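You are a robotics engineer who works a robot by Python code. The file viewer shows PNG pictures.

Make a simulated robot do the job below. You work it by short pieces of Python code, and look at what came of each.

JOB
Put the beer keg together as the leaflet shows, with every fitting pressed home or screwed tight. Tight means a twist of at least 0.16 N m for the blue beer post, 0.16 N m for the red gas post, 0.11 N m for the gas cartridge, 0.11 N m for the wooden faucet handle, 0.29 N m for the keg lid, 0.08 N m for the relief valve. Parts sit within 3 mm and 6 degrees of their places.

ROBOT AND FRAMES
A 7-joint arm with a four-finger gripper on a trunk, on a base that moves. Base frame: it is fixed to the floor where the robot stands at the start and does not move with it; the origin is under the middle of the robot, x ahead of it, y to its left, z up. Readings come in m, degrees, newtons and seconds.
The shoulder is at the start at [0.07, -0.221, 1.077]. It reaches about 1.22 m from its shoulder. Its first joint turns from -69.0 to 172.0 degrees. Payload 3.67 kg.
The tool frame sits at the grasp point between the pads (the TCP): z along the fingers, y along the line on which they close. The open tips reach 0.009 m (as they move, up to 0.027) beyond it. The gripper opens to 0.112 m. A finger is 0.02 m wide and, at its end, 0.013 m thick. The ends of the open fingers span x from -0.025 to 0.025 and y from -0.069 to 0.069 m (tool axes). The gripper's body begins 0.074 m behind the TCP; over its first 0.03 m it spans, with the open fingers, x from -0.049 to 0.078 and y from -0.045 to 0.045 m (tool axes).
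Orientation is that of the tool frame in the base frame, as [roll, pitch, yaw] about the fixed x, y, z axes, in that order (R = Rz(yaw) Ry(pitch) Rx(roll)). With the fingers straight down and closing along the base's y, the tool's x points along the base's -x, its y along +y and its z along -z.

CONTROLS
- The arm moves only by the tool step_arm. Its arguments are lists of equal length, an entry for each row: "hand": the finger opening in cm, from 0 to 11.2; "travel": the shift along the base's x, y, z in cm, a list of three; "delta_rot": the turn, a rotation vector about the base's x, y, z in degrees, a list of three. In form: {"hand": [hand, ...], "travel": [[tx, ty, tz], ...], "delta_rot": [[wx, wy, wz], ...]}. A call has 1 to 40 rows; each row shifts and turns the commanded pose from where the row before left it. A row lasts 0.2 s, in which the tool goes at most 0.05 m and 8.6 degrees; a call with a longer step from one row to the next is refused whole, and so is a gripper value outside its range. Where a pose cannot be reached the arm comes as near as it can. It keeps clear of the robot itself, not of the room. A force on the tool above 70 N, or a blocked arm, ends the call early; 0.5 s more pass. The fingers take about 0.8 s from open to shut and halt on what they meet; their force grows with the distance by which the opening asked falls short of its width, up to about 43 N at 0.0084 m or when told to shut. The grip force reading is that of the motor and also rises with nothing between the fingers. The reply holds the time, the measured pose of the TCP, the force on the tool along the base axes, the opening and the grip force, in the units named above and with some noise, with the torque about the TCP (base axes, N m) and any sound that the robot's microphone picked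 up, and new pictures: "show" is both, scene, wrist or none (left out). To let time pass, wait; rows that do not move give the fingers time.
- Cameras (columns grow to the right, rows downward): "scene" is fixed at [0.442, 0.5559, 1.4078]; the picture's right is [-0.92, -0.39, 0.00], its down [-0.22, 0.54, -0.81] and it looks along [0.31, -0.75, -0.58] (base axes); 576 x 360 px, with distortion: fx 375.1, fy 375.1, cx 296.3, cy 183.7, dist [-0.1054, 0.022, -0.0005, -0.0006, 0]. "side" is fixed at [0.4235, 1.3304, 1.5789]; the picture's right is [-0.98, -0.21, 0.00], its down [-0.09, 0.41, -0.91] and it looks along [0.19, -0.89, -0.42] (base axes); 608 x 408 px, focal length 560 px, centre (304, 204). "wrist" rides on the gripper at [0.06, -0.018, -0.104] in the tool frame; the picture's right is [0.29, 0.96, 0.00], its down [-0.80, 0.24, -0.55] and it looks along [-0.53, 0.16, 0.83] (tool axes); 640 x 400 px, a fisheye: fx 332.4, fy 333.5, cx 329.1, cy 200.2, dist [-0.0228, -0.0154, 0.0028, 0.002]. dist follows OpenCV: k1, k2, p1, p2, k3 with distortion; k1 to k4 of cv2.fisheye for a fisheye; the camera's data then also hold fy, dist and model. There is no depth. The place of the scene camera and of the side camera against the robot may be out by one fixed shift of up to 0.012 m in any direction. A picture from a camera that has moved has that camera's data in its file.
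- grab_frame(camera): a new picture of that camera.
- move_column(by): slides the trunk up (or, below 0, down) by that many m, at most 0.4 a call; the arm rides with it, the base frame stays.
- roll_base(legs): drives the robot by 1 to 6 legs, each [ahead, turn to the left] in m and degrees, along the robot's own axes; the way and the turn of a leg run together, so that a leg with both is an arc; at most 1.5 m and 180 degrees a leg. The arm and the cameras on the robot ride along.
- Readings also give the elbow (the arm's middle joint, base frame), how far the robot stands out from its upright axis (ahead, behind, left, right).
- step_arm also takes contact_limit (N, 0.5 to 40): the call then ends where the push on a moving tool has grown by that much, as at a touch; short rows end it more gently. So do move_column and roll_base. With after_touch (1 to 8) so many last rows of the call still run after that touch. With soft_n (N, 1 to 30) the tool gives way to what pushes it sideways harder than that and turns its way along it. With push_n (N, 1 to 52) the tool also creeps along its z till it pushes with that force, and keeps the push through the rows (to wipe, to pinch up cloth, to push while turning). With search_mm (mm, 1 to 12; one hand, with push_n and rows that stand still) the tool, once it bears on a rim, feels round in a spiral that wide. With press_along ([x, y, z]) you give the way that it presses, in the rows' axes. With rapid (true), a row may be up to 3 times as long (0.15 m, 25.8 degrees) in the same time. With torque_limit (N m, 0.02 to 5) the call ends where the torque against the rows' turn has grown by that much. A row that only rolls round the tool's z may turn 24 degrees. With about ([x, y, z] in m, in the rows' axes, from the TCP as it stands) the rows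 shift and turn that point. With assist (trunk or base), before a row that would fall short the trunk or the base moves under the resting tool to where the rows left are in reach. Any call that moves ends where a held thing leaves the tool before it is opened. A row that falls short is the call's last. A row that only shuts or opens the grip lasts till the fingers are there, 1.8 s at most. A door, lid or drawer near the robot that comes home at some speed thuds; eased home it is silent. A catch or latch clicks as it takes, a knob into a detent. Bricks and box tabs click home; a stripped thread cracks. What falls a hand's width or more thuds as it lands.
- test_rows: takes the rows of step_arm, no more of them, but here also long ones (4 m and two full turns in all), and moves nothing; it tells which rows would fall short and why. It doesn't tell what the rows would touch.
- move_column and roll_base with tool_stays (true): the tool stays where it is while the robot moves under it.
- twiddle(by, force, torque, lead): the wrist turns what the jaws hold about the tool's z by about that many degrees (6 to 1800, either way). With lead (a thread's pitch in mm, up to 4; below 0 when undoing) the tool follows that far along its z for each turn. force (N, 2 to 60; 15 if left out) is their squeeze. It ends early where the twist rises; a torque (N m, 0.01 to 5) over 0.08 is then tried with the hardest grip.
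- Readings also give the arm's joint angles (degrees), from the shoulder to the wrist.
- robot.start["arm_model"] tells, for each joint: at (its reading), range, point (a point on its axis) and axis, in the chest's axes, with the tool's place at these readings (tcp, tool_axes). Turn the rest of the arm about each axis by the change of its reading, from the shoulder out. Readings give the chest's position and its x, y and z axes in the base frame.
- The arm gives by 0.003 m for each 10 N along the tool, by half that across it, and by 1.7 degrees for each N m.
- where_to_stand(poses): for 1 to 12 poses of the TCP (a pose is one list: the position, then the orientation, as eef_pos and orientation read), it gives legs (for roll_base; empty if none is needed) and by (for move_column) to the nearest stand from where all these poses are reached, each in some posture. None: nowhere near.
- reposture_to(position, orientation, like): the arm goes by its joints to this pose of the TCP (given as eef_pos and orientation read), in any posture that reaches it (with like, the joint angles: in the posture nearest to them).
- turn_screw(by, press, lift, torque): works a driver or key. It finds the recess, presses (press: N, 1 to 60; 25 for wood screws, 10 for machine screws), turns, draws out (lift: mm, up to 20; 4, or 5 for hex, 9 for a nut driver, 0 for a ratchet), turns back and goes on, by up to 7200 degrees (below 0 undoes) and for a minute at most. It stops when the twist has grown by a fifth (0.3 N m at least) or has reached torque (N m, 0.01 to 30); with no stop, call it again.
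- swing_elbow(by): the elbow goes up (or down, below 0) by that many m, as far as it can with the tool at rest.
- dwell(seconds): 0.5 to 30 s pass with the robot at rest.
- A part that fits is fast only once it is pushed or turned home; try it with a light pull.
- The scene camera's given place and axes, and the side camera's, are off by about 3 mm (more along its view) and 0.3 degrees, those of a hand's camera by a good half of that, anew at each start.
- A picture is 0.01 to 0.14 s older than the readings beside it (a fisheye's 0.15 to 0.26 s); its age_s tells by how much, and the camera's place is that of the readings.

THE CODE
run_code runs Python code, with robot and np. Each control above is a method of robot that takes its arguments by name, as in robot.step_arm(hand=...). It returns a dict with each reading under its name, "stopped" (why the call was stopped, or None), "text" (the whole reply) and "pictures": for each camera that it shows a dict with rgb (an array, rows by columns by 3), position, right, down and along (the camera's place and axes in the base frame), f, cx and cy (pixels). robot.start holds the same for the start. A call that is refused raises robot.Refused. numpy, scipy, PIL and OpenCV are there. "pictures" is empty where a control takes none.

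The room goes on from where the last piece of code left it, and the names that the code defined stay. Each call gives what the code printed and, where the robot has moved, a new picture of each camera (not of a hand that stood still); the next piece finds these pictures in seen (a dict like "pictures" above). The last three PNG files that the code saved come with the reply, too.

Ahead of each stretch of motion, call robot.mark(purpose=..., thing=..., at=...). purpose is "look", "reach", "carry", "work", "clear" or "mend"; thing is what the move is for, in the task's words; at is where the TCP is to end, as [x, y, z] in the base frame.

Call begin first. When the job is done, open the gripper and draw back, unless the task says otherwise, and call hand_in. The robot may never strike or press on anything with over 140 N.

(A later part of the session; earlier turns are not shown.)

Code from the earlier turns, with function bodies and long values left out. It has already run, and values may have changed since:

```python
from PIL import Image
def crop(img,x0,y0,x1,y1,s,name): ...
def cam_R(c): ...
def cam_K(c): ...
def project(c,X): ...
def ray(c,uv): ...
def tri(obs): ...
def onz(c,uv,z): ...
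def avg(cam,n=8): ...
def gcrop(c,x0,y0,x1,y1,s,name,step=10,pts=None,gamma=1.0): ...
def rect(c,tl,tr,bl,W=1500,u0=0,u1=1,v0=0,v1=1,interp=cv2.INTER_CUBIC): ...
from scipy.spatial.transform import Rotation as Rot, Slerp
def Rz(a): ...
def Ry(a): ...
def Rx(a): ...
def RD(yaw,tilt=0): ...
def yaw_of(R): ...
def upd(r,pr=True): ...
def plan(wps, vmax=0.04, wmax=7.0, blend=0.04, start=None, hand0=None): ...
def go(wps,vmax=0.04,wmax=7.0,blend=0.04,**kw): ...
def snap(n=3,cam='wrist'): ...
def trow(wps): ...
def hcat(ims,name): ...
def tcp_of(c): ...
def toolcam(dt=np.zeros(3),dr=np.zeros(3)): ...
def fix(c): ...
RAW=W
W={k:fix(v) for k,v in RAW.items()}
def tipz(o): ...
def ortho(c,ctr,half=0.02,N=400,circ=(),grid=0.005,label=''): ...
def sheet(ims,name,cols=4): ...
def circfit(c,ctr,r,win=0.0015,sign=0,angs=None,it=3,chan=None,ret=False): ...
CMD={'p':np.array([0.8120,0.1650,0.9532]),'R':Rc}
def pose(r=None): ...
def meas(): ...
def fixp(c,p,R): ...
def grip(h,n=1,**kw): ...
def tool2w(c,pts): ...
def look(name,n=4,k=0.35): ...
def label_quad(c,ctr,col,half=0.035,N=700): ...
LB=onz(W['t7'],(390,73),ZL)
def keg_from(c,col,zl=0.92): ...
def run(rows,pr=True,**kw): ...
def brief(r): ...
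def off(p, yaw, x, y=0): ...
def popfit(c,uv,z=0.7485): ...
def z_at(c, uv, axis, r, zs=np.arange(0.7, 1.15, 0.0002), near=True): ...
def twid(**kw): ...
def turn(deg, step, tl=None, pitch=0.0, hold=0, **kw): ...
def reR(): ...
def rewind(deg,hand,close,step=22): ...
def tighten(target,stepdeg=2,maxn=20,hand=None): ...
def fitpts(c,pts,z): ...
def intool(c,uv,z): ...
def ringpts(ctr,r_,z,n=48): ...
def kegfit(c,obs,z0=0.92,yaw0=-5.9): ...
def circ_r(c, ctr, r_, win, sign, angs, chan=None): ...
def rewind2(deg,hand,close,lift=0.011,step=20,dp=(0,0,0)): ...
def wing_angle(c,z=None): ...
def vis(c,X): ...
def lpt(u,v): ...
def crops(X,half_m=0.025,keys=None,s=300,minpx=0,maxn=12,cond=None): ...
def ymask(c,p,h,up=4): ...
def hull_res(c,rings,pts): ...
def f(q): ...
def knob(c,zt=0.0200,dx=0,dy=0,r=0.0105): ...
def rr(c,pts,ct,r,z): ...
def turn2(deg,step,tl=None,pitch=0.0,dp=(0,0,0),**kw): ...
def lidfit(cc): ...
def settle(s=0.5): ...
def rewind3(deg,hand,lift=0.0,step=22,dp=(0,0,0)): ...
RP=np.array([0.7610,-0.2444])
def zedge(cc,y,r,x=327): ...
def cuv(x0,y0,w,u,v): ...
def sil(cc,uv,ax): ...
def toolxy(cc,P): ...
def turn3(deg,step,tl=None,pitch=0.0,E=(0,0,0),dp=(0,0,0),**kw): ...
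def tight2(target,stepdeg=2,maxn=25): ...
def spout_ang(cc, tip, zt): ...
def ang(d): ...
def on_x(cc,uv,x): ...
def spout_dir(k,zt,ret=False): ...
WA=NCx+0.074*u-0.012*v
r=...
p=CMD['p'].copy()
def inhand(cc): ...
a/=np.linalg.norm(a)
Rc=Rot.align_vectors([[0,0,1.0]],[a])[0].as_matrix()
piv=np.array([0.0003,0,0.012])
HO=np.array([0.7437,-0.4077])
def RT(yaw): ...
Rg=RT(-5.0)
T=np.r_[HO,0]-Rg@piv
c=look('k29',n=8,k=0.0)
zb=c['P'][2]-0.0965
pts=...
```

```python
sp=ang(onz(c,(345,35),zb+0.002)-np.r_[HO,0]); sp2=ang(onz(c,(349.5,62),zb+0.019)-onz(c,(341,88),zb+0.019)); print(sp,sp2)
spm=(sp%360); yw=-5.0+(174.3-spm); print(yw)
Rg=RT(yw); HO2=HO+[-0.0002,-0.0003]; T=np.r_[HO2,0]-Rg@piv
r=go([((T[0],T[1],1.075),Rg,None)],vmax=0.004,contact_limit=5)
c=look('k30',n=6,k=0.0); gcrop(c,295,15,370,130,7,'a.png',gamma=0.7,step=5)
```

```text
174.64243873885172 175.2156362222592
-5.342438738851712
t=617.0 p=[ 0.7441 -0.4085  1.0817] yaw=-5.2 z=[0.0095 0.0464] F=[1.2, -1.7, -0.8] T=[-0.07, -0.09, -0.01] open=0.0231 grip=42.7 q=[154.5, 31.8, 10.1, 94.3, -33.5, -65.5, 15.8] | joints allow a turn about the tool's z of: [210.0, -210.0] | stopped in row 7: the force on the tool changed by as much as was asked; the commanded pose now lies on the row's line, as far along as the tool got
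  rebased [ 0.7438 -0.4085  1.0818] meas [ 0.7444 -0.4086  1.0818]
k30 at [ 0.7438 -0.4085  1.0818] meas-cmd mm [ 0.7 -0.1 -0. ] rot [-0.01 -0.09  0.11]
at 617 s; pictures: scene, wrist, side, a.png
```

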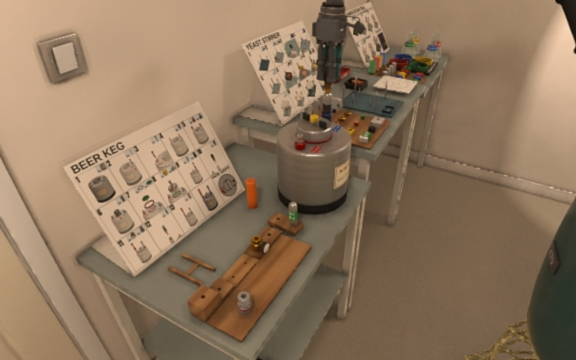

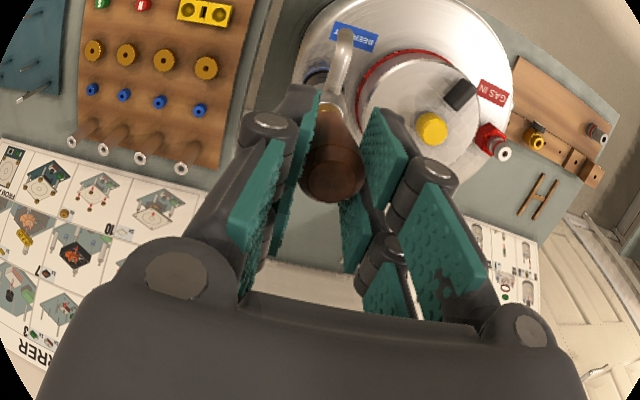

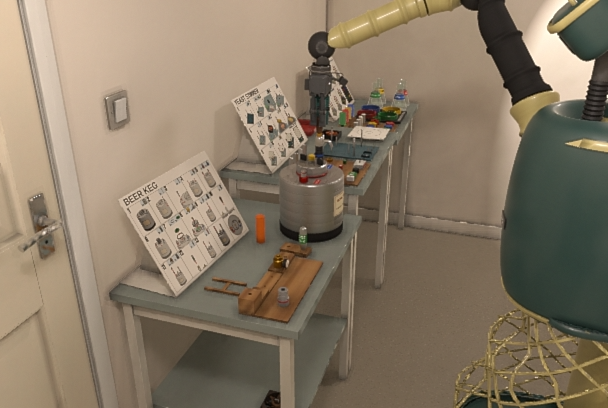

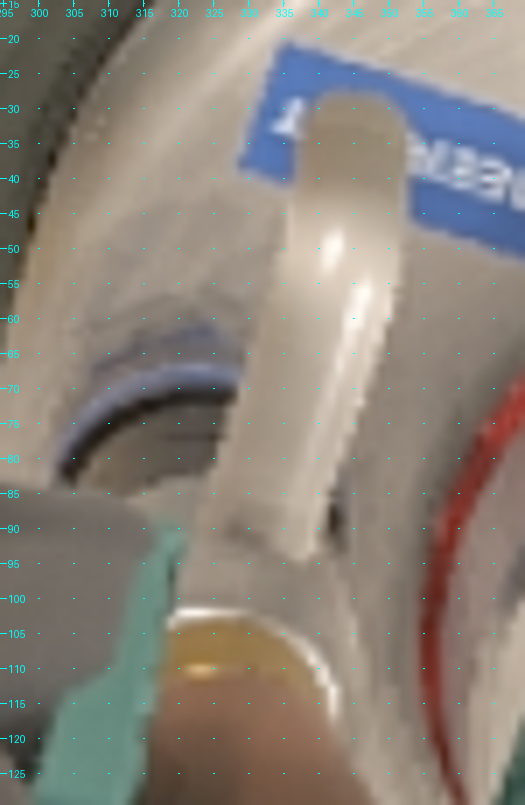

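```python
robot.mark(purpose="work",thing="faucet",at=[0.7444,-0.408,1.026])
grip(3.3,pr=False)
go([((0.7438,-0.4080,1.068),RD(-5.9),3.3),((0.7438,-0.4080,1.0262),RD(-5.9),3.1)],vmax=0.014,blend=0.005)
r=grip(1.3,n=2)
r=run({'hand':[1.3]*4,'travel':[[0,0,-0.25]]*3+[[0,0,0]],'delta_rot':[[0,0,0]]*4})
r=run({'hand':[1.3]*4,'travel':[[0,0,0.5],[0,0,0.3],[0,0,0.15],[0,0,0]],'delta_rot':[[0,0,0]]*4})
c=look('k31',n=6,k=0.0)
hcat([gcrop(W[k],280,30,400,160,5,None,gamma=0.7) for k in ['f4','k31']],'a.png')
cc=fixp(RAW['k31'],np.array([0.7444,-0.408,1.026]),RAW['k31']['meas'][1]); print(label_quad(cc,LB,'b'))
```

```text
t=619.5 p=[ 0.7433 -0.4078  1.0266] yaw=-5.7 z=[0.0005 0.0052] F=[0.6, -0.9, 0.0] T=[0.02, -0.01, 0.02] open=0.0314 grip=0.0 q=[151.4, 30.4, 8.4, 96.8, -35.5, -60.3, 17.8] | joints allow a turn about the tool's z of: [210.0, -210.0]
t=620.2 p=[ 0.7431 -0.4084  1.0271] yaw=-5.6 z=[ 0.0017 -0.0002] F=[1.6, -1.3, 0.2] T=[-0.07, -0.1, 0.09] open=0.0212 grip=35.1 q=[151.5, 30.1, 8.3, 96.9, -35.7, -60.0, 17.9] | mean force: [0.71, -0.32, 0.19] | joints allow a turn about the tool's z of: [210.0, -210.0] | heard: snap
t=621.1 p=[ 0.7428 -0.408   1.027 ] yaw=-5.7 z=[ 0.0066 -0.0042] F=[0.0, -3.5, 15.9] T=[-0.15, -0.01, 0.04] open=0.0212 grip=35.0 q=[151.4, 29.9, 8.1, 97.0, -35.8, -59.7, 18.0] | joints allow a turn about the tool's z of: [210.0, -210.0]
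t=622.0 p=[ 0.743  -0.4083  1.0271] yaw=-5.7 z=[ 0.0033 -0.0021] F=[0.1, -0.9, -3.1] T=[-0.17, -0.1, 0.03] open=0.0212 grip=34.7 q=[151.6, 29.9, 8.1, 97.0, -35.5, -59.9, 17.9] | joints allow a turn about the tool's z of: [210.0, -210.0]
k31 at [ 0.7438 -0.408   1.0282] meas-cmd mm [ 0.2 -0.1 -1.1] rot [-0.08 -0.13  0.17]
(array([ 0.7056, -0.39  ,  0.92  ]), np.float64(-6.002529491256468), array([15.9289, 35.866 ]), np.float64(0.07359301979274496))
at 622 s; pictures: scene, wrist, side, a.png
```

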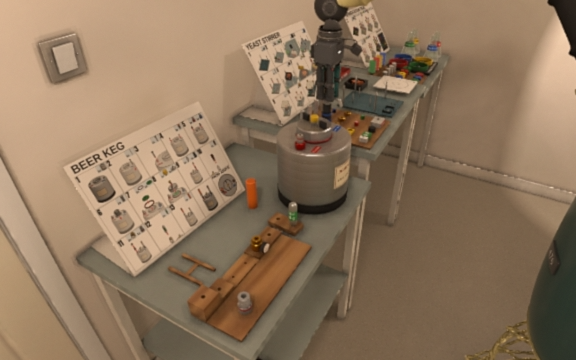

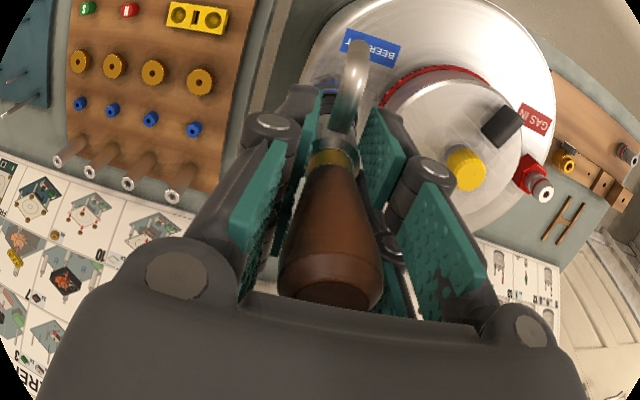

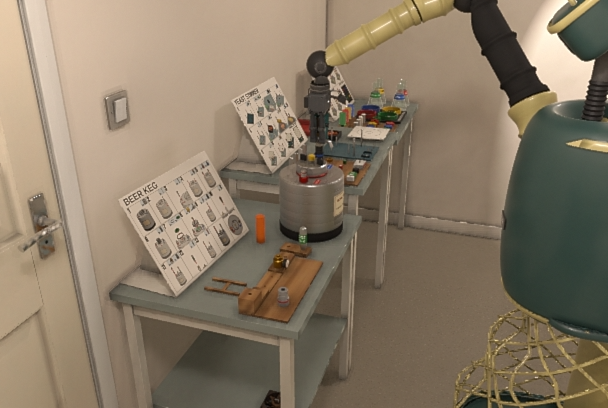

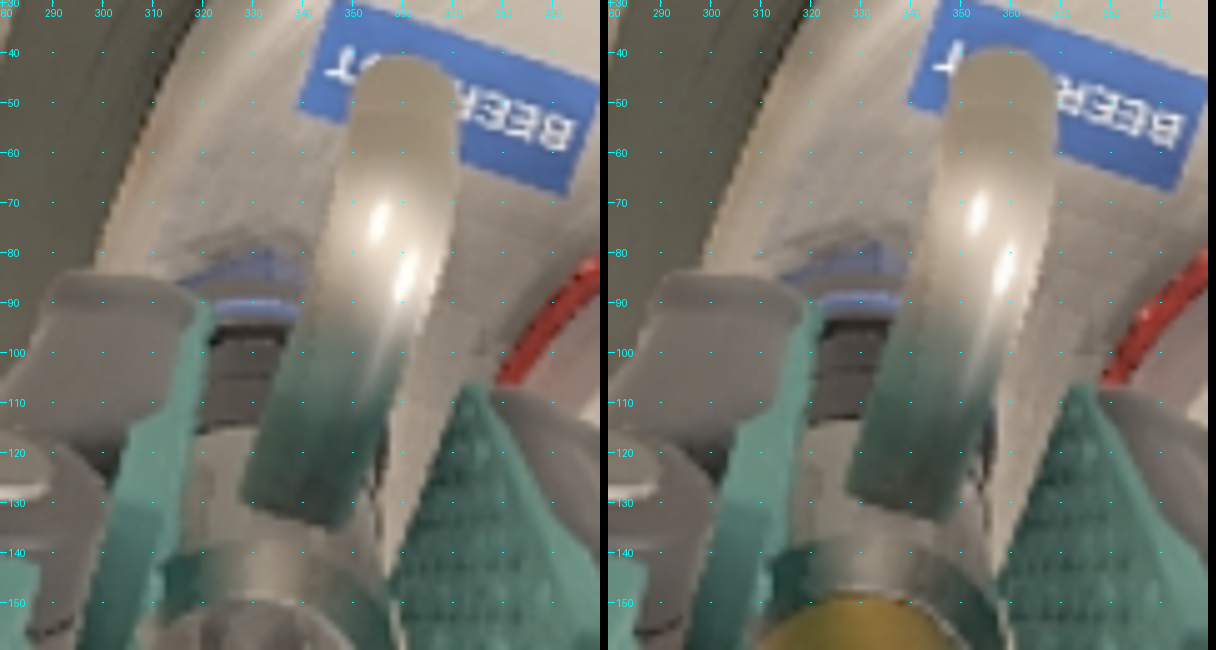

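```python
for k,uv in (('d1',(510.5,216)),('d2',(533,250)),('b1',(524,130))):
    cc=W[k]; p0=onz(cc,uv,0.773); print(k,p0.round(4),circfit(cc,p0,0.0122,win=0.002))
i1=gcrop(W['q1'],80,0,180,110,7,None,gamma=0.7); i2=gcrop(W['v3'],520,90,610,190,7,None,gamma=0.7); hcat([i1,i2],'a.png')
i1=gcrop(W['u1'],265,195,345,295,7,None,gamma=0.7); i2=gcrop(W['p2'],150,40,270,190,5,None,gamma=0.7); hcat([i1,i2],'b.png')
```

```text
d1 [0.7315 0.1303 0.773 ] (array([0.7316, 0.1303, 0.773 ]), np.float64(0.012112197506349714), 0.11388329656146068, 72)
d2 [0.7326 0.1327 0.773 ] (array([0.734 , 0.1336, 0.773 ]), np.float64(0.012483841658799498), 0.17322106862763165, 68)
b1 [0.7349 0.1352 0.773 ] (array([0.7348, 0.134 , 0.773 ]), np.float64(0.012380148288072714), 0.11882609561216471, 72)
at 622 s; pictures: a.png, b.png
```

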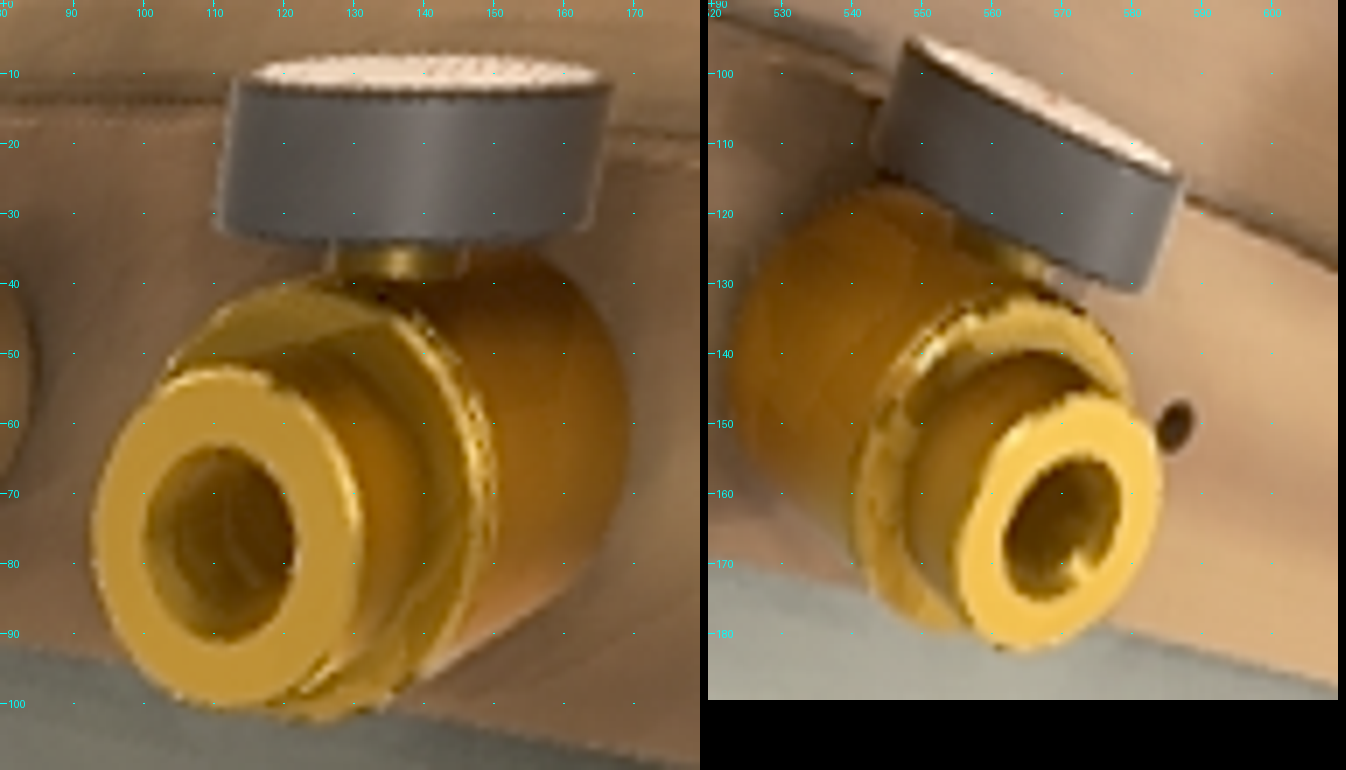

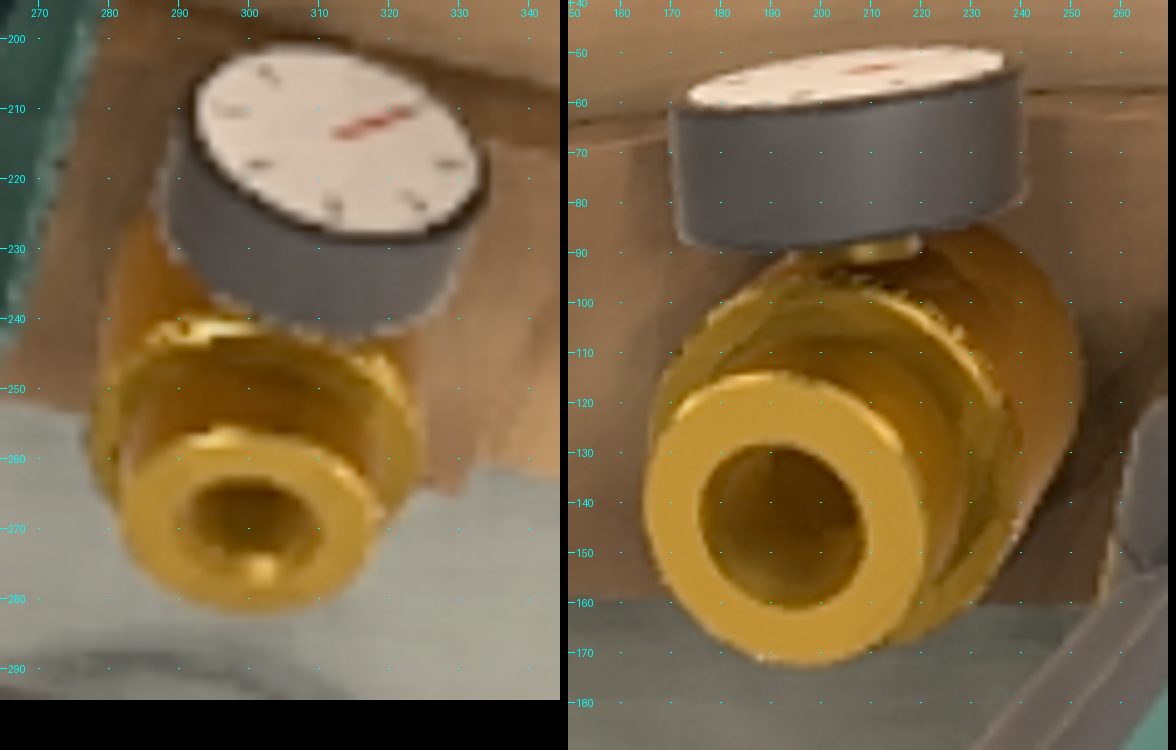

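```python
Q,V,U,P2=W['q1'],W['v3'],W['u1'],W['p2']
rg,e=tri([(Q,(111.2,77)),(V,(570,165)),(U,(300.7,270.3)),(P2,(192.5,145))]); print('top',rg,e)
for cc in (Q,V,U,P2): print(circfit(cc,rg,0.0105,win=0.0012),circfit(cc,rg,0.0062,win=0.001)[1])
gf,e=tri([(Q,(140,10)),(V,(567.3,104.5)),(U,(312.7,214.5)),(P2,(205.3,55))]); print('gauge face',gf,e); d=gf-rg; print(d,ang(d))
for z in (0.760,0.762,0.764): print(z,[ (circfit(cc,(*rg[:2],z),0.0140,win=0.0015,angs=a)[:3]) for cc,a in ((Q,np.arange(40,160,4)),(V,np.arange(190,320,4)))])
# gauge rim in its own plane
n=np.array([-np.cos(np.radians(-6.3)),-np.sin(np.radians(-6.3)),0])
def onplane(cc,uv,p,n): o,d=ray(cc,uv); return o+d*((p-o)@n)/(d@n)
for uv in ((291.5,210),(334,220),(318,229.5),(306,200.5)): q=onplane(U,uv,gf,n); print((q-gf).round(4),np.linalg.norm(q-gf).round(4))
gb,e=tri([(Q,(134,34)),(P2,(201,88.5))]); print('gauge back top',gb-rg)
```

```text
top [ 0.7904 -0.0334  0.7704] [array([-2.1,  0.2]), array([-1.7, -1.6]), array([2.3, 1.3]), array([0.5, 0.1])]
(array([ 0.7903, -0.0323,  0.7704]), np.float64(0.010998312615107114), 0.11730201379724081, 71) 0.006276859584444817
(array([ 0.791 , -0.0315,  0.7704]), np.float64(0.010987944578468804), 0.13061456241987915, 72) 0.006398194401541047
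(array([ 0.789 , -0.0354,  0.7704]), np.float64(0.011105760878604626), 0.17888155376879697, 72) 0.0062863535423304685
(array([ 0.79  , -0.0337,  0.7704]), np.float64(0.010918234694883983), 0.1660904038032051, 72) 0.006326398903975894
gauge face [ 0.7627 -0.0306  0.7509] [array([-1.6, -0.4]), array([-1.8, -1. ]), array([2.8, 1.2]), array([-0.4,  0.2])]
[-0.0277  0.0029 -0.0194] 174.11724688145475
0.76 [(array([ 0.7908, -0.0339,  0.76  ]), np.float64(0.014678525230131955), 0.10835521561056594), (array([ 0.7912, -0.0317,  0.76  ]), np.float64(0.014494338489565717), 0.14322173123109544)]
0.762 [(array([ 0.7902, -0.0326,  0.762 ]), np.float64(0.01453494918261175), 0.11084194226523067), (array([ 0.7904, -0.0335,  0.762 ]), np.float64(0.014345407939507096), 0.21698612389525057)]
0.764 [(array([ 0.7925, -0.0274,  0.764 ]), np.float64(0.009792506460455873), 0.46252828271608254), (array([ 0.7902, -0.0332,  0.764 ]), np.float64(0.015147566332915797), 0.5503024066328897)]
[-0.0016 -0.0144 -0.0001] 0.0145
[0.0012 0.0113 0.    ] 0.0113
[0.0002 0.0018 0.0123] 0.0124
[-0.0007 -0.0064 -0.0133] 0.0148
gauge back top [-0.0145 -0.0031 -0.0255]
at 622 s; pictures: none, as the robot has not moved
```

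```python
robot.mark(purpose="clear",thing="faucet",at=[0.7444,-0.408,1.135])
grip(3.4,pr=False); m=meas(); print(m[0],CMD['p']); CMD['p']=(CMD['p']+m[0])/2+[0.0002,0,0]
GD=np.array([0.7343,0.1338]); p=CMD['p'].copy()
robot.mark(purpose="reach",thing="grey disconnect",at=[*GD,0.783])
go([((p[0],p[1],1.15),RD(-5.9),3.6),((0.74,-0.15,1.07),RD(-6.5),3.8),((*GD,0.89),RD(-7),3.8),((*GD,0.811),RD(-7),3.8)],blend=0.03)
settle()
c=look('e1'); Image.fromarray(c['rgb']).resize((1280,800),Image.BICUBIC).save('a.png')
print(circfit(c,(*GD,0.773),0.0122,win=0.002),circfit(c,(*GD,0.773),0.0062,win=0.001))
```

```text
[ 0.7442 -0.4075  1.0287] [ 0.7438 -0.408   1.0282]
t=627.9 p=[0.7339 0.1352 0.812 ] yaw=-6.8 z=[0.0002 0.0017] F=[-0.1, 0.2, 0.2] T=[0.03, 0.01, 0.02] open=0.0375 grip=0.1 q=[129.4, -13.1, 27.3, 90.7, -20.3, -40.5, 49.8] | joints allow a turn about the tool's z of: [30.0, -250.0]
t=628.4 p=[0.7339 0.1351 0.8122] yaw=-6.8 z=[0.0002 0.0017] F=[0.3, -0.4, -0.5] T=[0.0, 0.04, 0.01] open=0.0375 grip=0.1 q=[129.4, -13.1, 27.3, 90.7, -20.3, -40.5, 49.8] | mean force: [0.15, 0.05, 0.14]
e1 at [0.7341 0.1342 0.8112] meas-cmd mm [-0.4  1.1  0.5] rot [0.1  0.07 0.18]
(array([0.7335, 0.1323, 0.773 ]), np.float64(0.012226109200318198), 0.2353713554741066, 72) (array([0.7337, 0.1324, 0.773 ]), np.float64(0.006180718710780772), 0.10555135105413646, 72)
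at 628 s; pictures: scene, wrist, side, a.png
```

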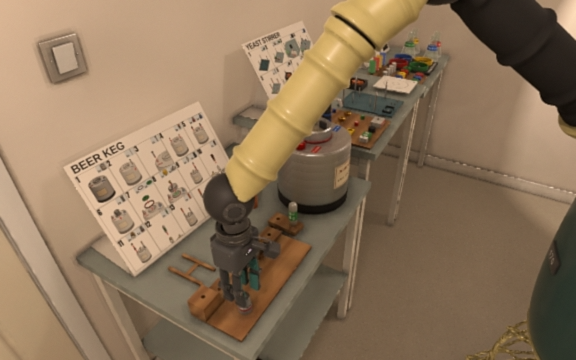

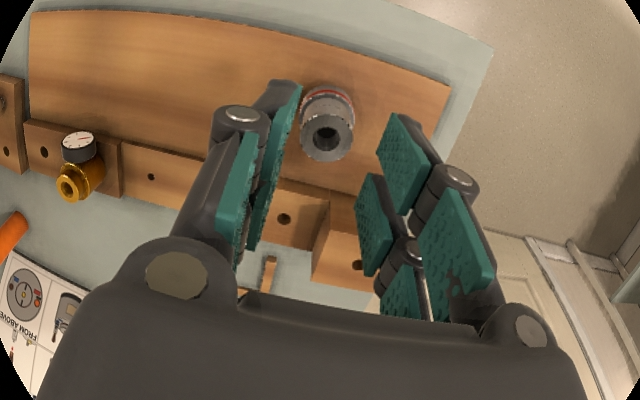

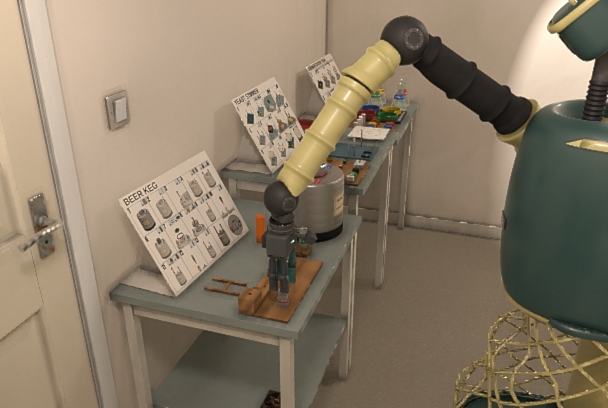

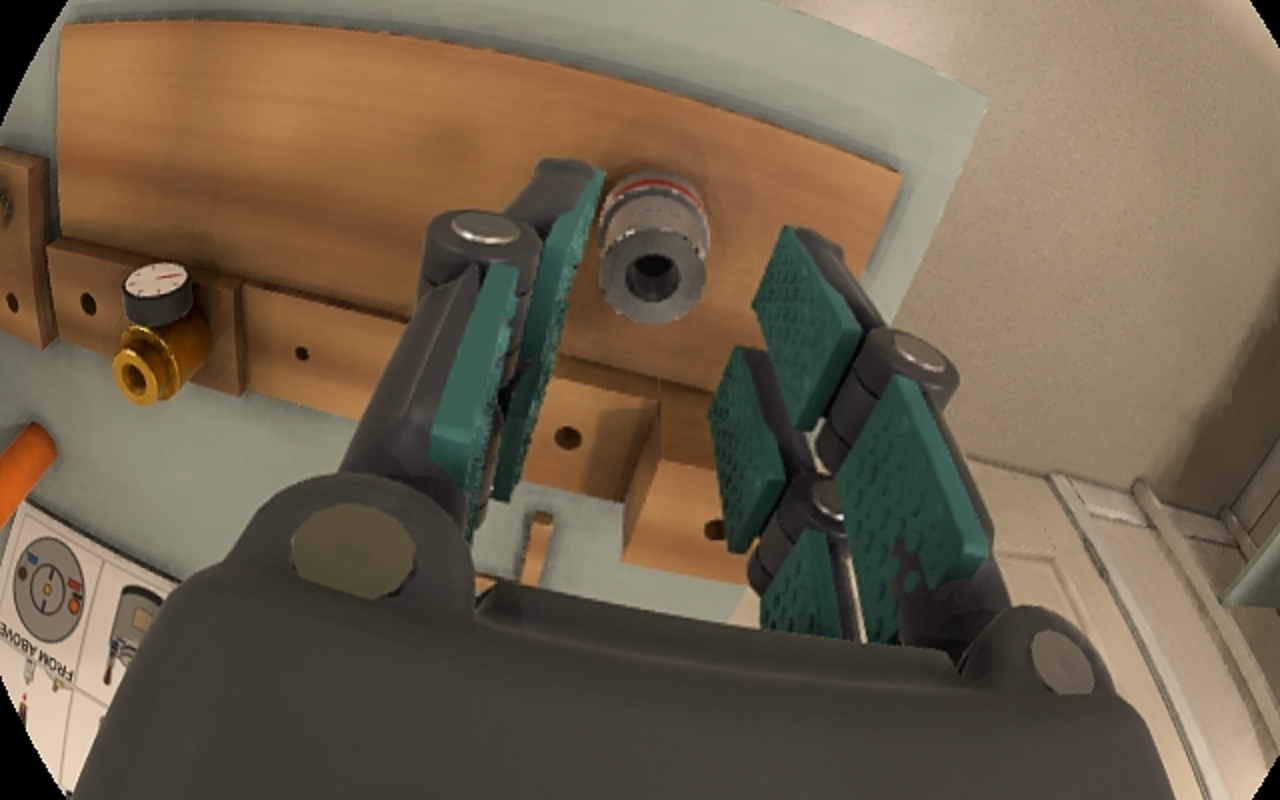

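```python
go([((0.7337,0.1324,0.783),RD(-7),3.4)],vmax=0.014,pr=False)
r=grip(1.3)
if 0.020<r['opening']<0.025:
    robot.mark(purpose="carry",thing="grey disconnect",at=[*RP,0.995])
    p=CMD['p'].copy()
    go([((p[0],p[1],0.86),RD(-7),None),((0.752,-0.14,1.055),RD(-7),None),((*RP,1.055),RD(-7),None),((*RP,1.024),RD(-7),None)],blend=0.035)
    settle()
    c=look('e2'); Image.fromarray(c['rgb']).resize((1280,800),Image.BICUBIC).save('a.png')
    keg_from(c,'r')
    print('top',toolxy(c,circfit(c,(*c['P'][:2],c['P'][2]-0.010),0.0062,win=0.001)[0]))
```

```text
t=630.2 p=[0.733  0.1314 0.7823] yaw=-6.8 z=[-0.0015  0.0019] F=[0.4, 0.2, 0.1] T=[-0.01, 0.0, -0.01] open=0.022 grip=36.6 q=[127.4, -13.8, 26.1, 90.7, -20.5, -38.5, 49.8] | mean force: [0.05, -0.01, 0.38] | joints allow a turn about the tool's z of: [30.0, -250.0]
t=633.9 p=[ 0.76   -0.243   1.0246] yaw=-6.8 z=[-0.0017  0.0002] F=[-0.2, -0.9, 0.7] T=[-0.02, 0.02, 0.02] open=0.022 grip=36.2 q=[147.9, 18.8, 16.0, 98.1, -29.1, -57.0, 27.9] | joints allow a turn about the tool's z of: [160.0, -220.0]
t=634.4 p=[ 0.7603 -0.2433  1.0242] yaw=-6.8 z=[-0.0015  0.0019] F=[0.1, 0.3, 0.4] T=[0.02, 0.04, 0.04] open=0.022 grip=36.3 q=[147.8, 18.8, 16.0, 98.1, -29.0, -57.0, 27.9] | mean force: [-0.06, -0.24, 0.01]
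e2 at [ 0.7608 -0.244   1.0242] meas-cmd mm [-0.5  1.2  0.6] rot [0.1  0.15 0.25]
 label r [ 0.7192 -0.2544  0.92  ] -5.97 [15.88 35.68] 0.042 -> stud [ 0.7605 -0.2442  0.9325]
top [ 0.52  0.06 10.  ]
at 634 s; pictures: scene, wrist, side, a.png
```

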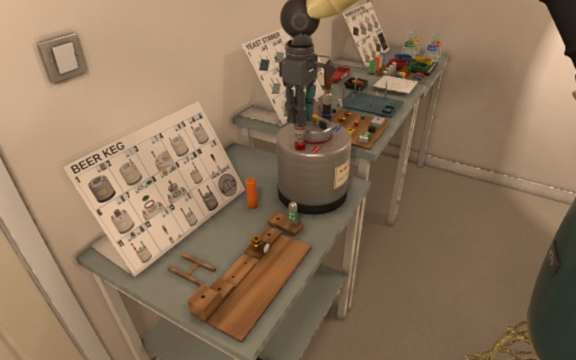

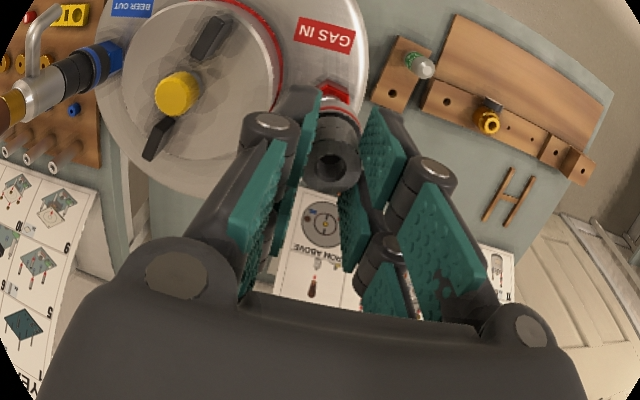

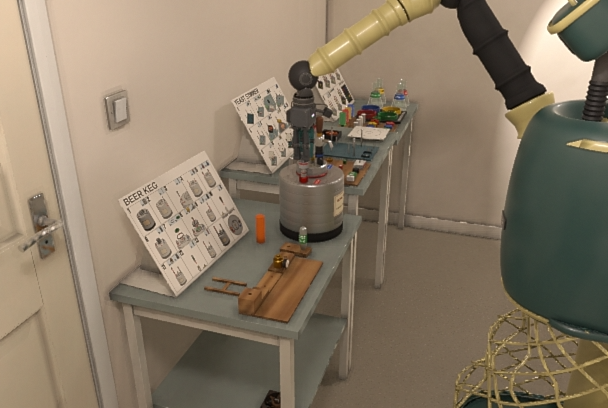

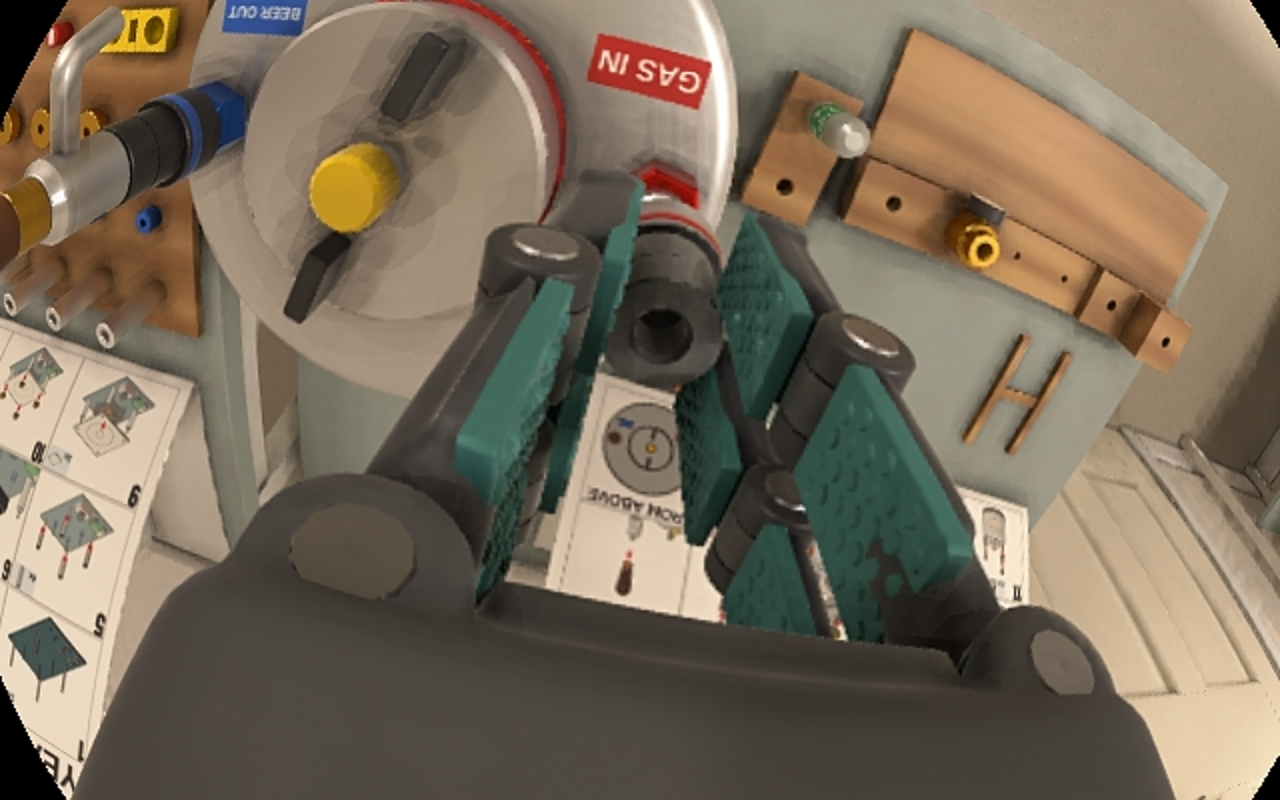

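```python
r=go([((0.7607,-0.2442,0.988),RD(-7),None)],vmax=0.004,contact_limit=8)
z=meas()[0][2]
if r['stopped'] and z<1.006:
    robot.mark(purpose="work",thing="grey disconnect",at=[*RP,0.995])
    r=grip(1.3,n=7,push_n=25); print(z,meas()[0][2])
c=look('e3',k=0); gcrop(c,280,70,400,210,6,'a.png',gamma=0.7)
```

```text
t=636.8 p=[ 0.7617 -0.2456  1.0014] yaw=-6.8 z=[-0.0013  0.0037] F=[-1.6, 0.9, -1.9] T=[0.08, 0.04, -0.01] open=0.022 grip=36.1 q=[146.5, 18.6, 15.3, 98.8, -29.2, -54.8, 27.9] | joints allow a turn about the tool's z of: [160.0, -220.0] | stopped in row 9: the force on the tool changed by as much as was asked; the commanded pose now lies on the row's line, as far along as the tool got
  rebased [ 0.7607 -0.2441  1.001 ] meas [ 0.7612 -0.2449  1.001 ]
t=638.4 p=[ 0.7603 -0.2444  0.9951] yaw=-6.7 z=[ 0.0015 -0.0019] F=[0.0, -0.3, 22.8] T=[-0.08, 0.0, 0.03] open=0.022 grip=36.4 q=[146.0, 18.2, 15.0, 99.0, -29.4, -53.9, 28.1] | mean force: [-1.88, -1.42, 15.8] | joints allow a turn about the tool's z of: [160.0, -220.0] | heard: snap
  rebased [ 0.7607 -0.2441  0.9952] meas [ 0.7607 -0.2453  0.9952]
1.000960022103912 0.995233921259908
e3 at [ 0.7607 -0.2441  0.9952] meas-cmd mm [-0.  -1.1  0. ] rot [-0.11 -0.08  0.25]
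at 638 s; pictures: scene, wrist, side, a.png
```

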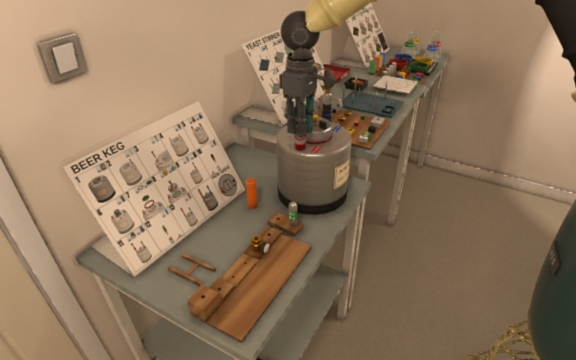

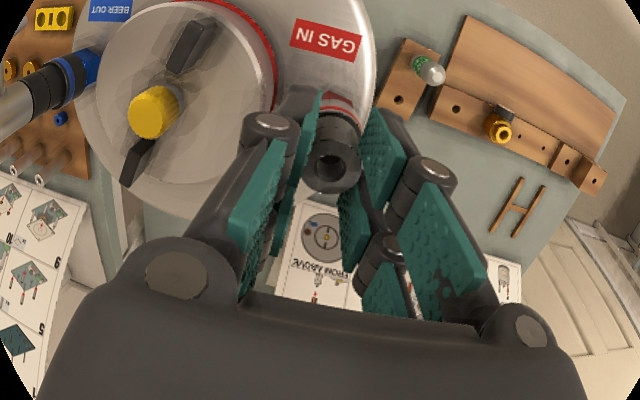

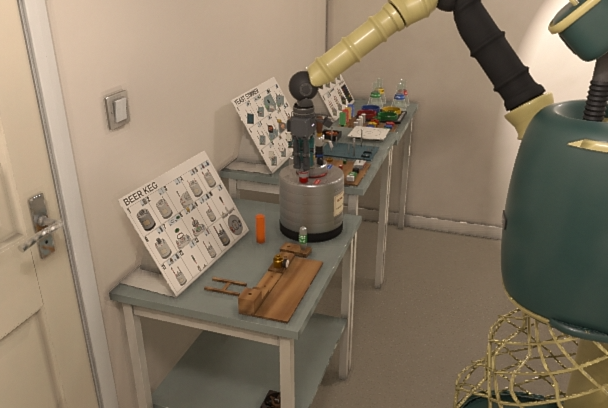

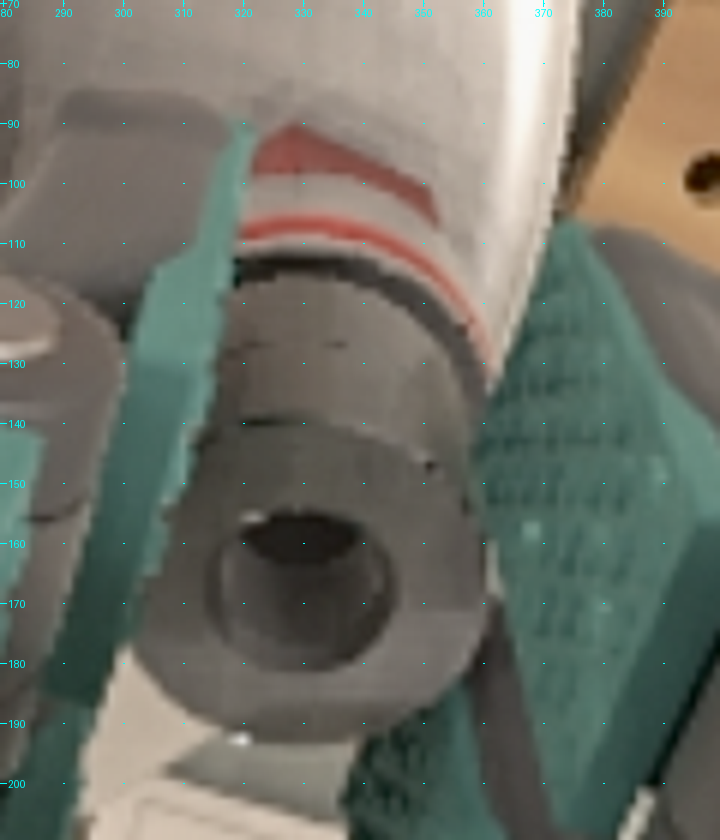

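```python
r=run({'hand':[1.3]*4,'travel':[[0,0,0.6],[0,0,0.5],[0,0,0.25],[0,0,0]],'delta_rot':[[0,0,0]]*4})
Fz=r['wrist_force'][2]; zc=meas()[0][2]
robot.mark(purpose="clear",thing="grey disconnect",at=[*RP,1.04])
grip(3.2,pr=False); m=meas(); print(m[0],zc); CMD['p'][2]=(m[0][2]+zc-Fz*0.00035)/2
RG=np.array([0.7903,-0.033]); p=CMD['p'].copy()
robot.mark(purpose="reach",thing="regulator",at=[*RG,0.780])
go([((p[0],p[1],1.04),RD(-7),3.5),((0.778,-0.14,1.02),RD(-6.3),3.8),((*RG,0.89),RD(-5.9),3.8),((*RG,0.807),RD(-5.9),3.8)],blend=0.03)
settle()
c=look('m1'); Image.fromarray(c['rgb']).resize((1280,800),Image.BICUBIC).save('a.png')
print(circfit(c,(*RG,0.7704),0.011,win=0.002),circfit(c,(*RG,0.7704),0.0063,win=0.001))
```

```text
t=639.3 p=[ 0.7607 -0.2445  0.9952] yaw=-6.7 z=[-0.0085  0.0028] F=[-3.6, -1.0, -6.9] T=[-0.07, 0.02, 0.01] open=0.022 grip=36.0 q=[146.2, 18.1, 15.0, 98.9, -29.0, -54.3, 27.9] | joints allow a turn about the tool's z of: [160.0, -220.0]
[ 0.7603 -0.2447  0.9951] 0.9951601448585565
t=643.5 p=[ 0.7927 -0.0345  0.8081] yaw=-5.8 z=[0.0002 0.0017] F=[-0.7, 0.4, 0.1] T=[0.01, -0.01, -0.02] open=0.038 grip=0.0 q=[128.0, -0.3, 20.9, 92.0, -25.2, -40.6, 38.9] | joints allow a turn about the tool's z of: [110.0, -240.0]
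t=644.0 p=[ 0.7924 -0.0345  0.8086] yaw=-5.8 z=[0.0002 0.0017] F=[0.1, -0.3, -0.4] T=[-0.01, -0.01, -0.01] open=0.038 grip=0.0 q=[128.0, -0.3, 20.9, 92.1, -25.2, -40.5, 39.0] | mean force: [-0.04, 0.01, -0.38]
m1 at [ 0.7909 -0.0333  0.8074] meas-cmd mm [ 1.6 -0.7  1.3] rot [0.08 0.05 0.13]
(array([ 0.7889, -0.0331,  0.7704]), np.float64(0.011160583612271971), 0.180839229934341, 68) (array([ 0.7892, -0.0329,  0.7704]), np.float64(0.006229231400646415), 0.10909281994969264, 72)
at 644 s; pictures: scene, wrist, side, a.png
```

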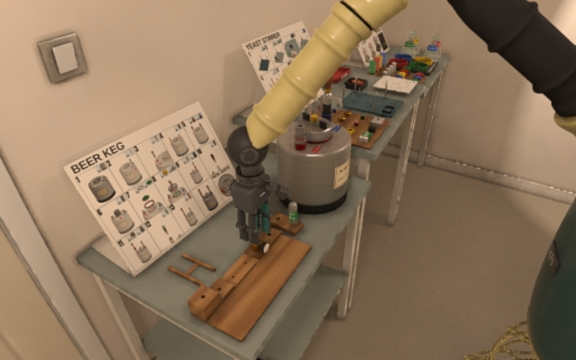

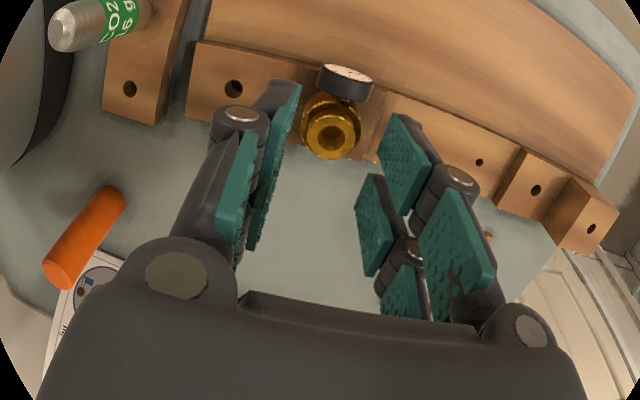

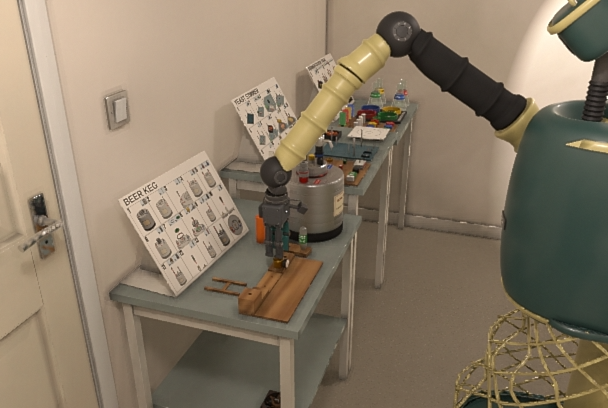

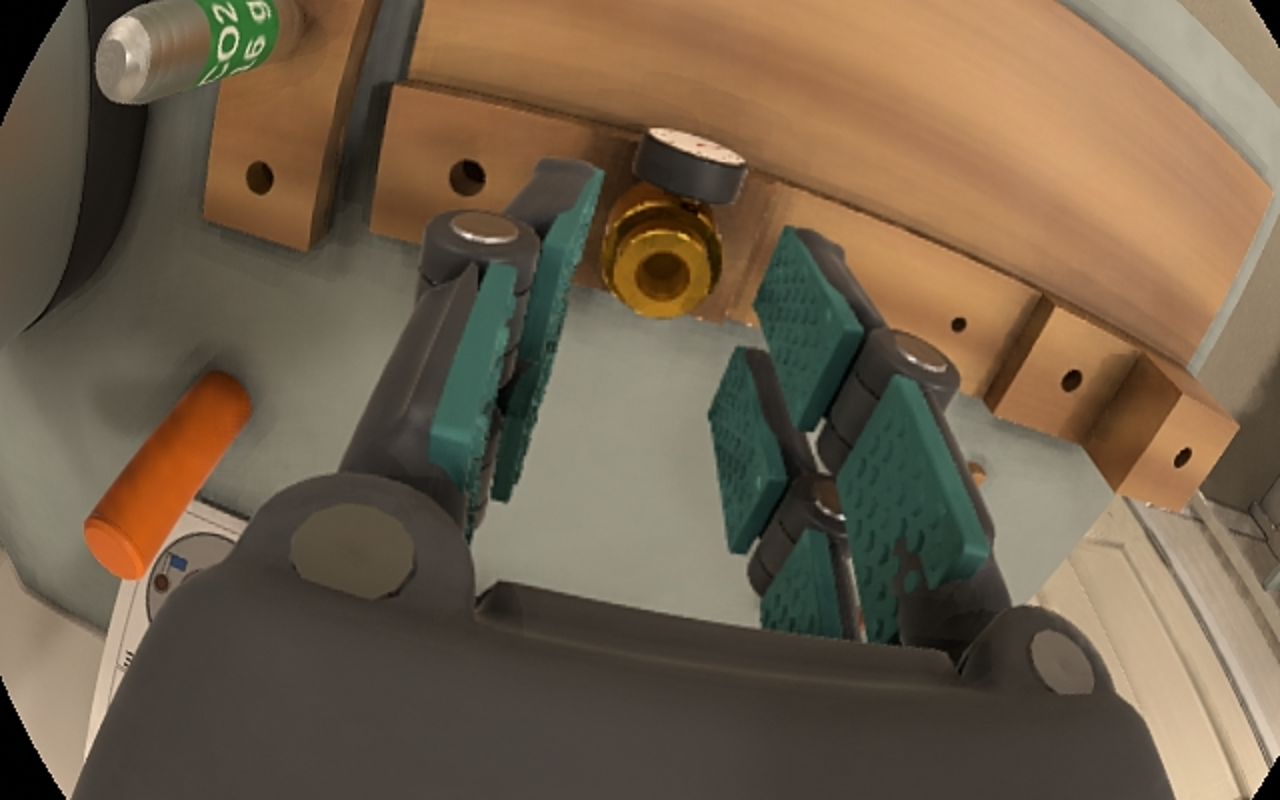

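```python
CMD['p'][2]+=0.0004
go([((0.7894,-0.0330,0.7795),RD(-5.9),3.6)],vmax=0.012)
r=grip(1.8,n=2)
c=look('m2'); gcrop(c,270,50,410,220,6,'a.png',gamma=0.7)
print(toolxy(c,circfit(c,(*c['P'][:2],0.7704),0.0063,win=0.001)[0]))
```

```text
t=645.1 p=[ 0.7892 -0.033   0.7792] yaw=-5.8 z=[-0.0017  0.0002] F=[-0.4, -0.2, 1.0] T=[0.01, 0.03, -0.01] open=0.0362 grip=0.0 q=[125.9, -1.1, 20.1, 91.9, -25.4, -38.4, 39.2] | joints allow a turn about the tool's z of: [110.0, -240.0]
t=645.9 p=[ 0.7894 -0.033   0.7795] yaw=-5.8 z=[-0.0016  0.0019] F=[0.2, 0.4, -0.4] T=[-0.02, -0.03, 0.04] open=0.0277 grip=39.0 q=[125.9, -1.1, 20.1, 91.9, -25.4, -38.4, 39.1] | mean force: [-0.45, 0.08, 0.57] | joints allow a turn about the tool's z of: [110.0, -240.0]
m2 at [ 0.7894 -0.033   0.7794] meas-cmd mm [ 0.1 -0.1 -0.4] rot [0.1  0.12 0.09]
[-0.73  0.1   8.97]
at 646 s; pictures: scene, wrist, side, a.png
```

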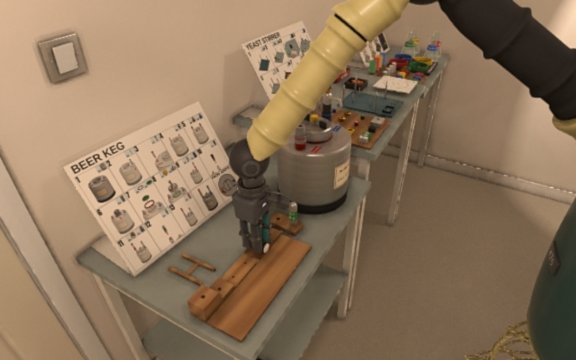

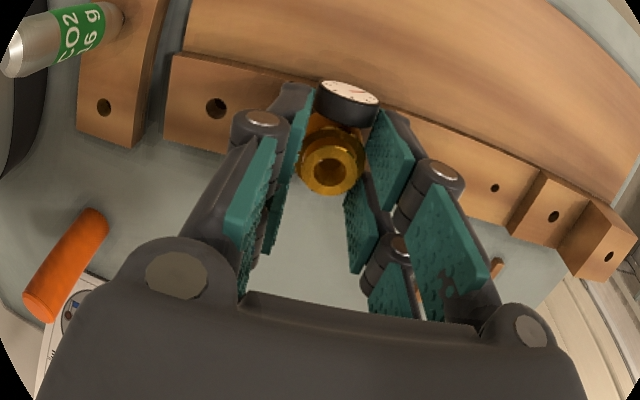

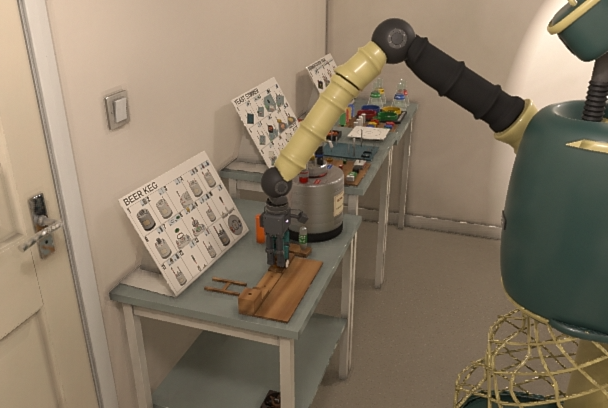

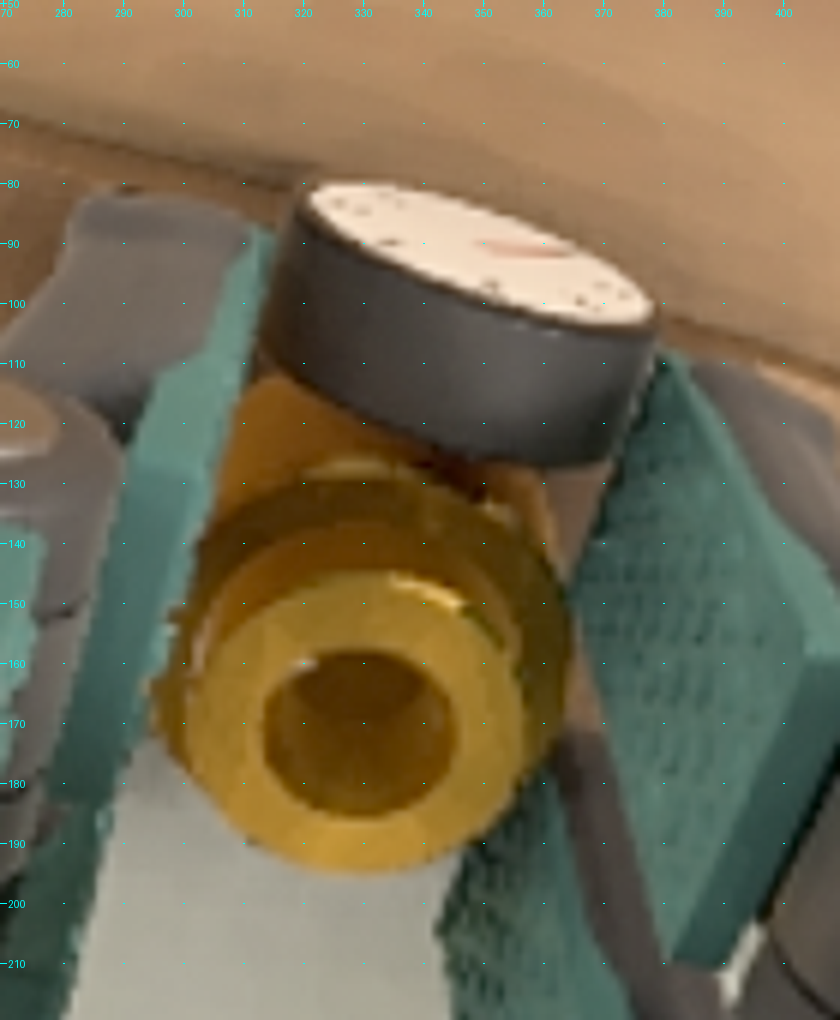

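```python
RP=np.array([0.7609,-0.2444])
robot.mark(purpose="carry",thing="regulator",at=[*RP,1.0265])
p=CMD['p'].copy()
go([((p[0],p[1],0.88),RD(-5.9),None),((0.778,-0.13,1.075),RD(-5.9),None),((*RP,1.075),RD(-5.9),None),((*RP,1.045),RD(-5.9),None)],blend=0.035)
settle()
c=look('m3'); Image.fromarray(c['rgb']).resize((1280,800),Image.BICUBIC).save('a.png')
st=keg_from(c,'r')
for zt in (0.008,0.009,0.010): t=circfit(c,(*c['P'][:2],c['P'][2]-zt),0.0063,win=0.001); print(toolxy(c,t[0]),t[1])
gq=onz(c,(349.5,91.5),c['P'][2]-0.0285)-c['P']; print('gauge',gq,ang(gq))
```

```text
t=649.3 p=[ 0.761  -0.2448  1.0474] yaw=-5.8 z=[0.0002 0.0017] F=[-0.3, 0.1, -1.0] T=[0.0, -0.03, -0.01] open=0.0277 grip=39.6 q=[149.2, 18.7, 16.1, 97.3, -28.3, -58.9, 26.3] | joints allow a turn about the tool's z of: [160.0, -220.0]
t=649.8 p=[ 0.7611 -0.2447  1.0472] yaw=-5.8 z=[-0.0016  0.0019] F=[-0.5, 0.4, -0.7] T=[-0.02, -0.01, 0.0] open=0.0277 grip=39.2 q=[149.2, 18.7, 16.1, 97.3, -28.3, -59.0, 26.3] | mean force: [-0.38, 0.24, -1.02]
m3 at [ 0.7608 -0.2446  1.0454] meas-cmd mm [-0.1 -0.7  1.2] rot [0.12 0.13 0.07]
 label r [ 0.7196 -0.2542  0.92  ] -5.93 [15.88 35.71] 0.036 -> stud [ 0.7609 -0.244   0.9325]
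[-0.23 -0.05  8.  ] 0.006247752805337595
[-0.76  0.11  9.  ] 0.006300181246596498
[-1.29  0.27 10.  ] 0.006359699133231851
gauge [-0.0272  0.003  -0.0285] 173.7083049490499
at 650 s; pictures: scene, wrist, side, a.png
```

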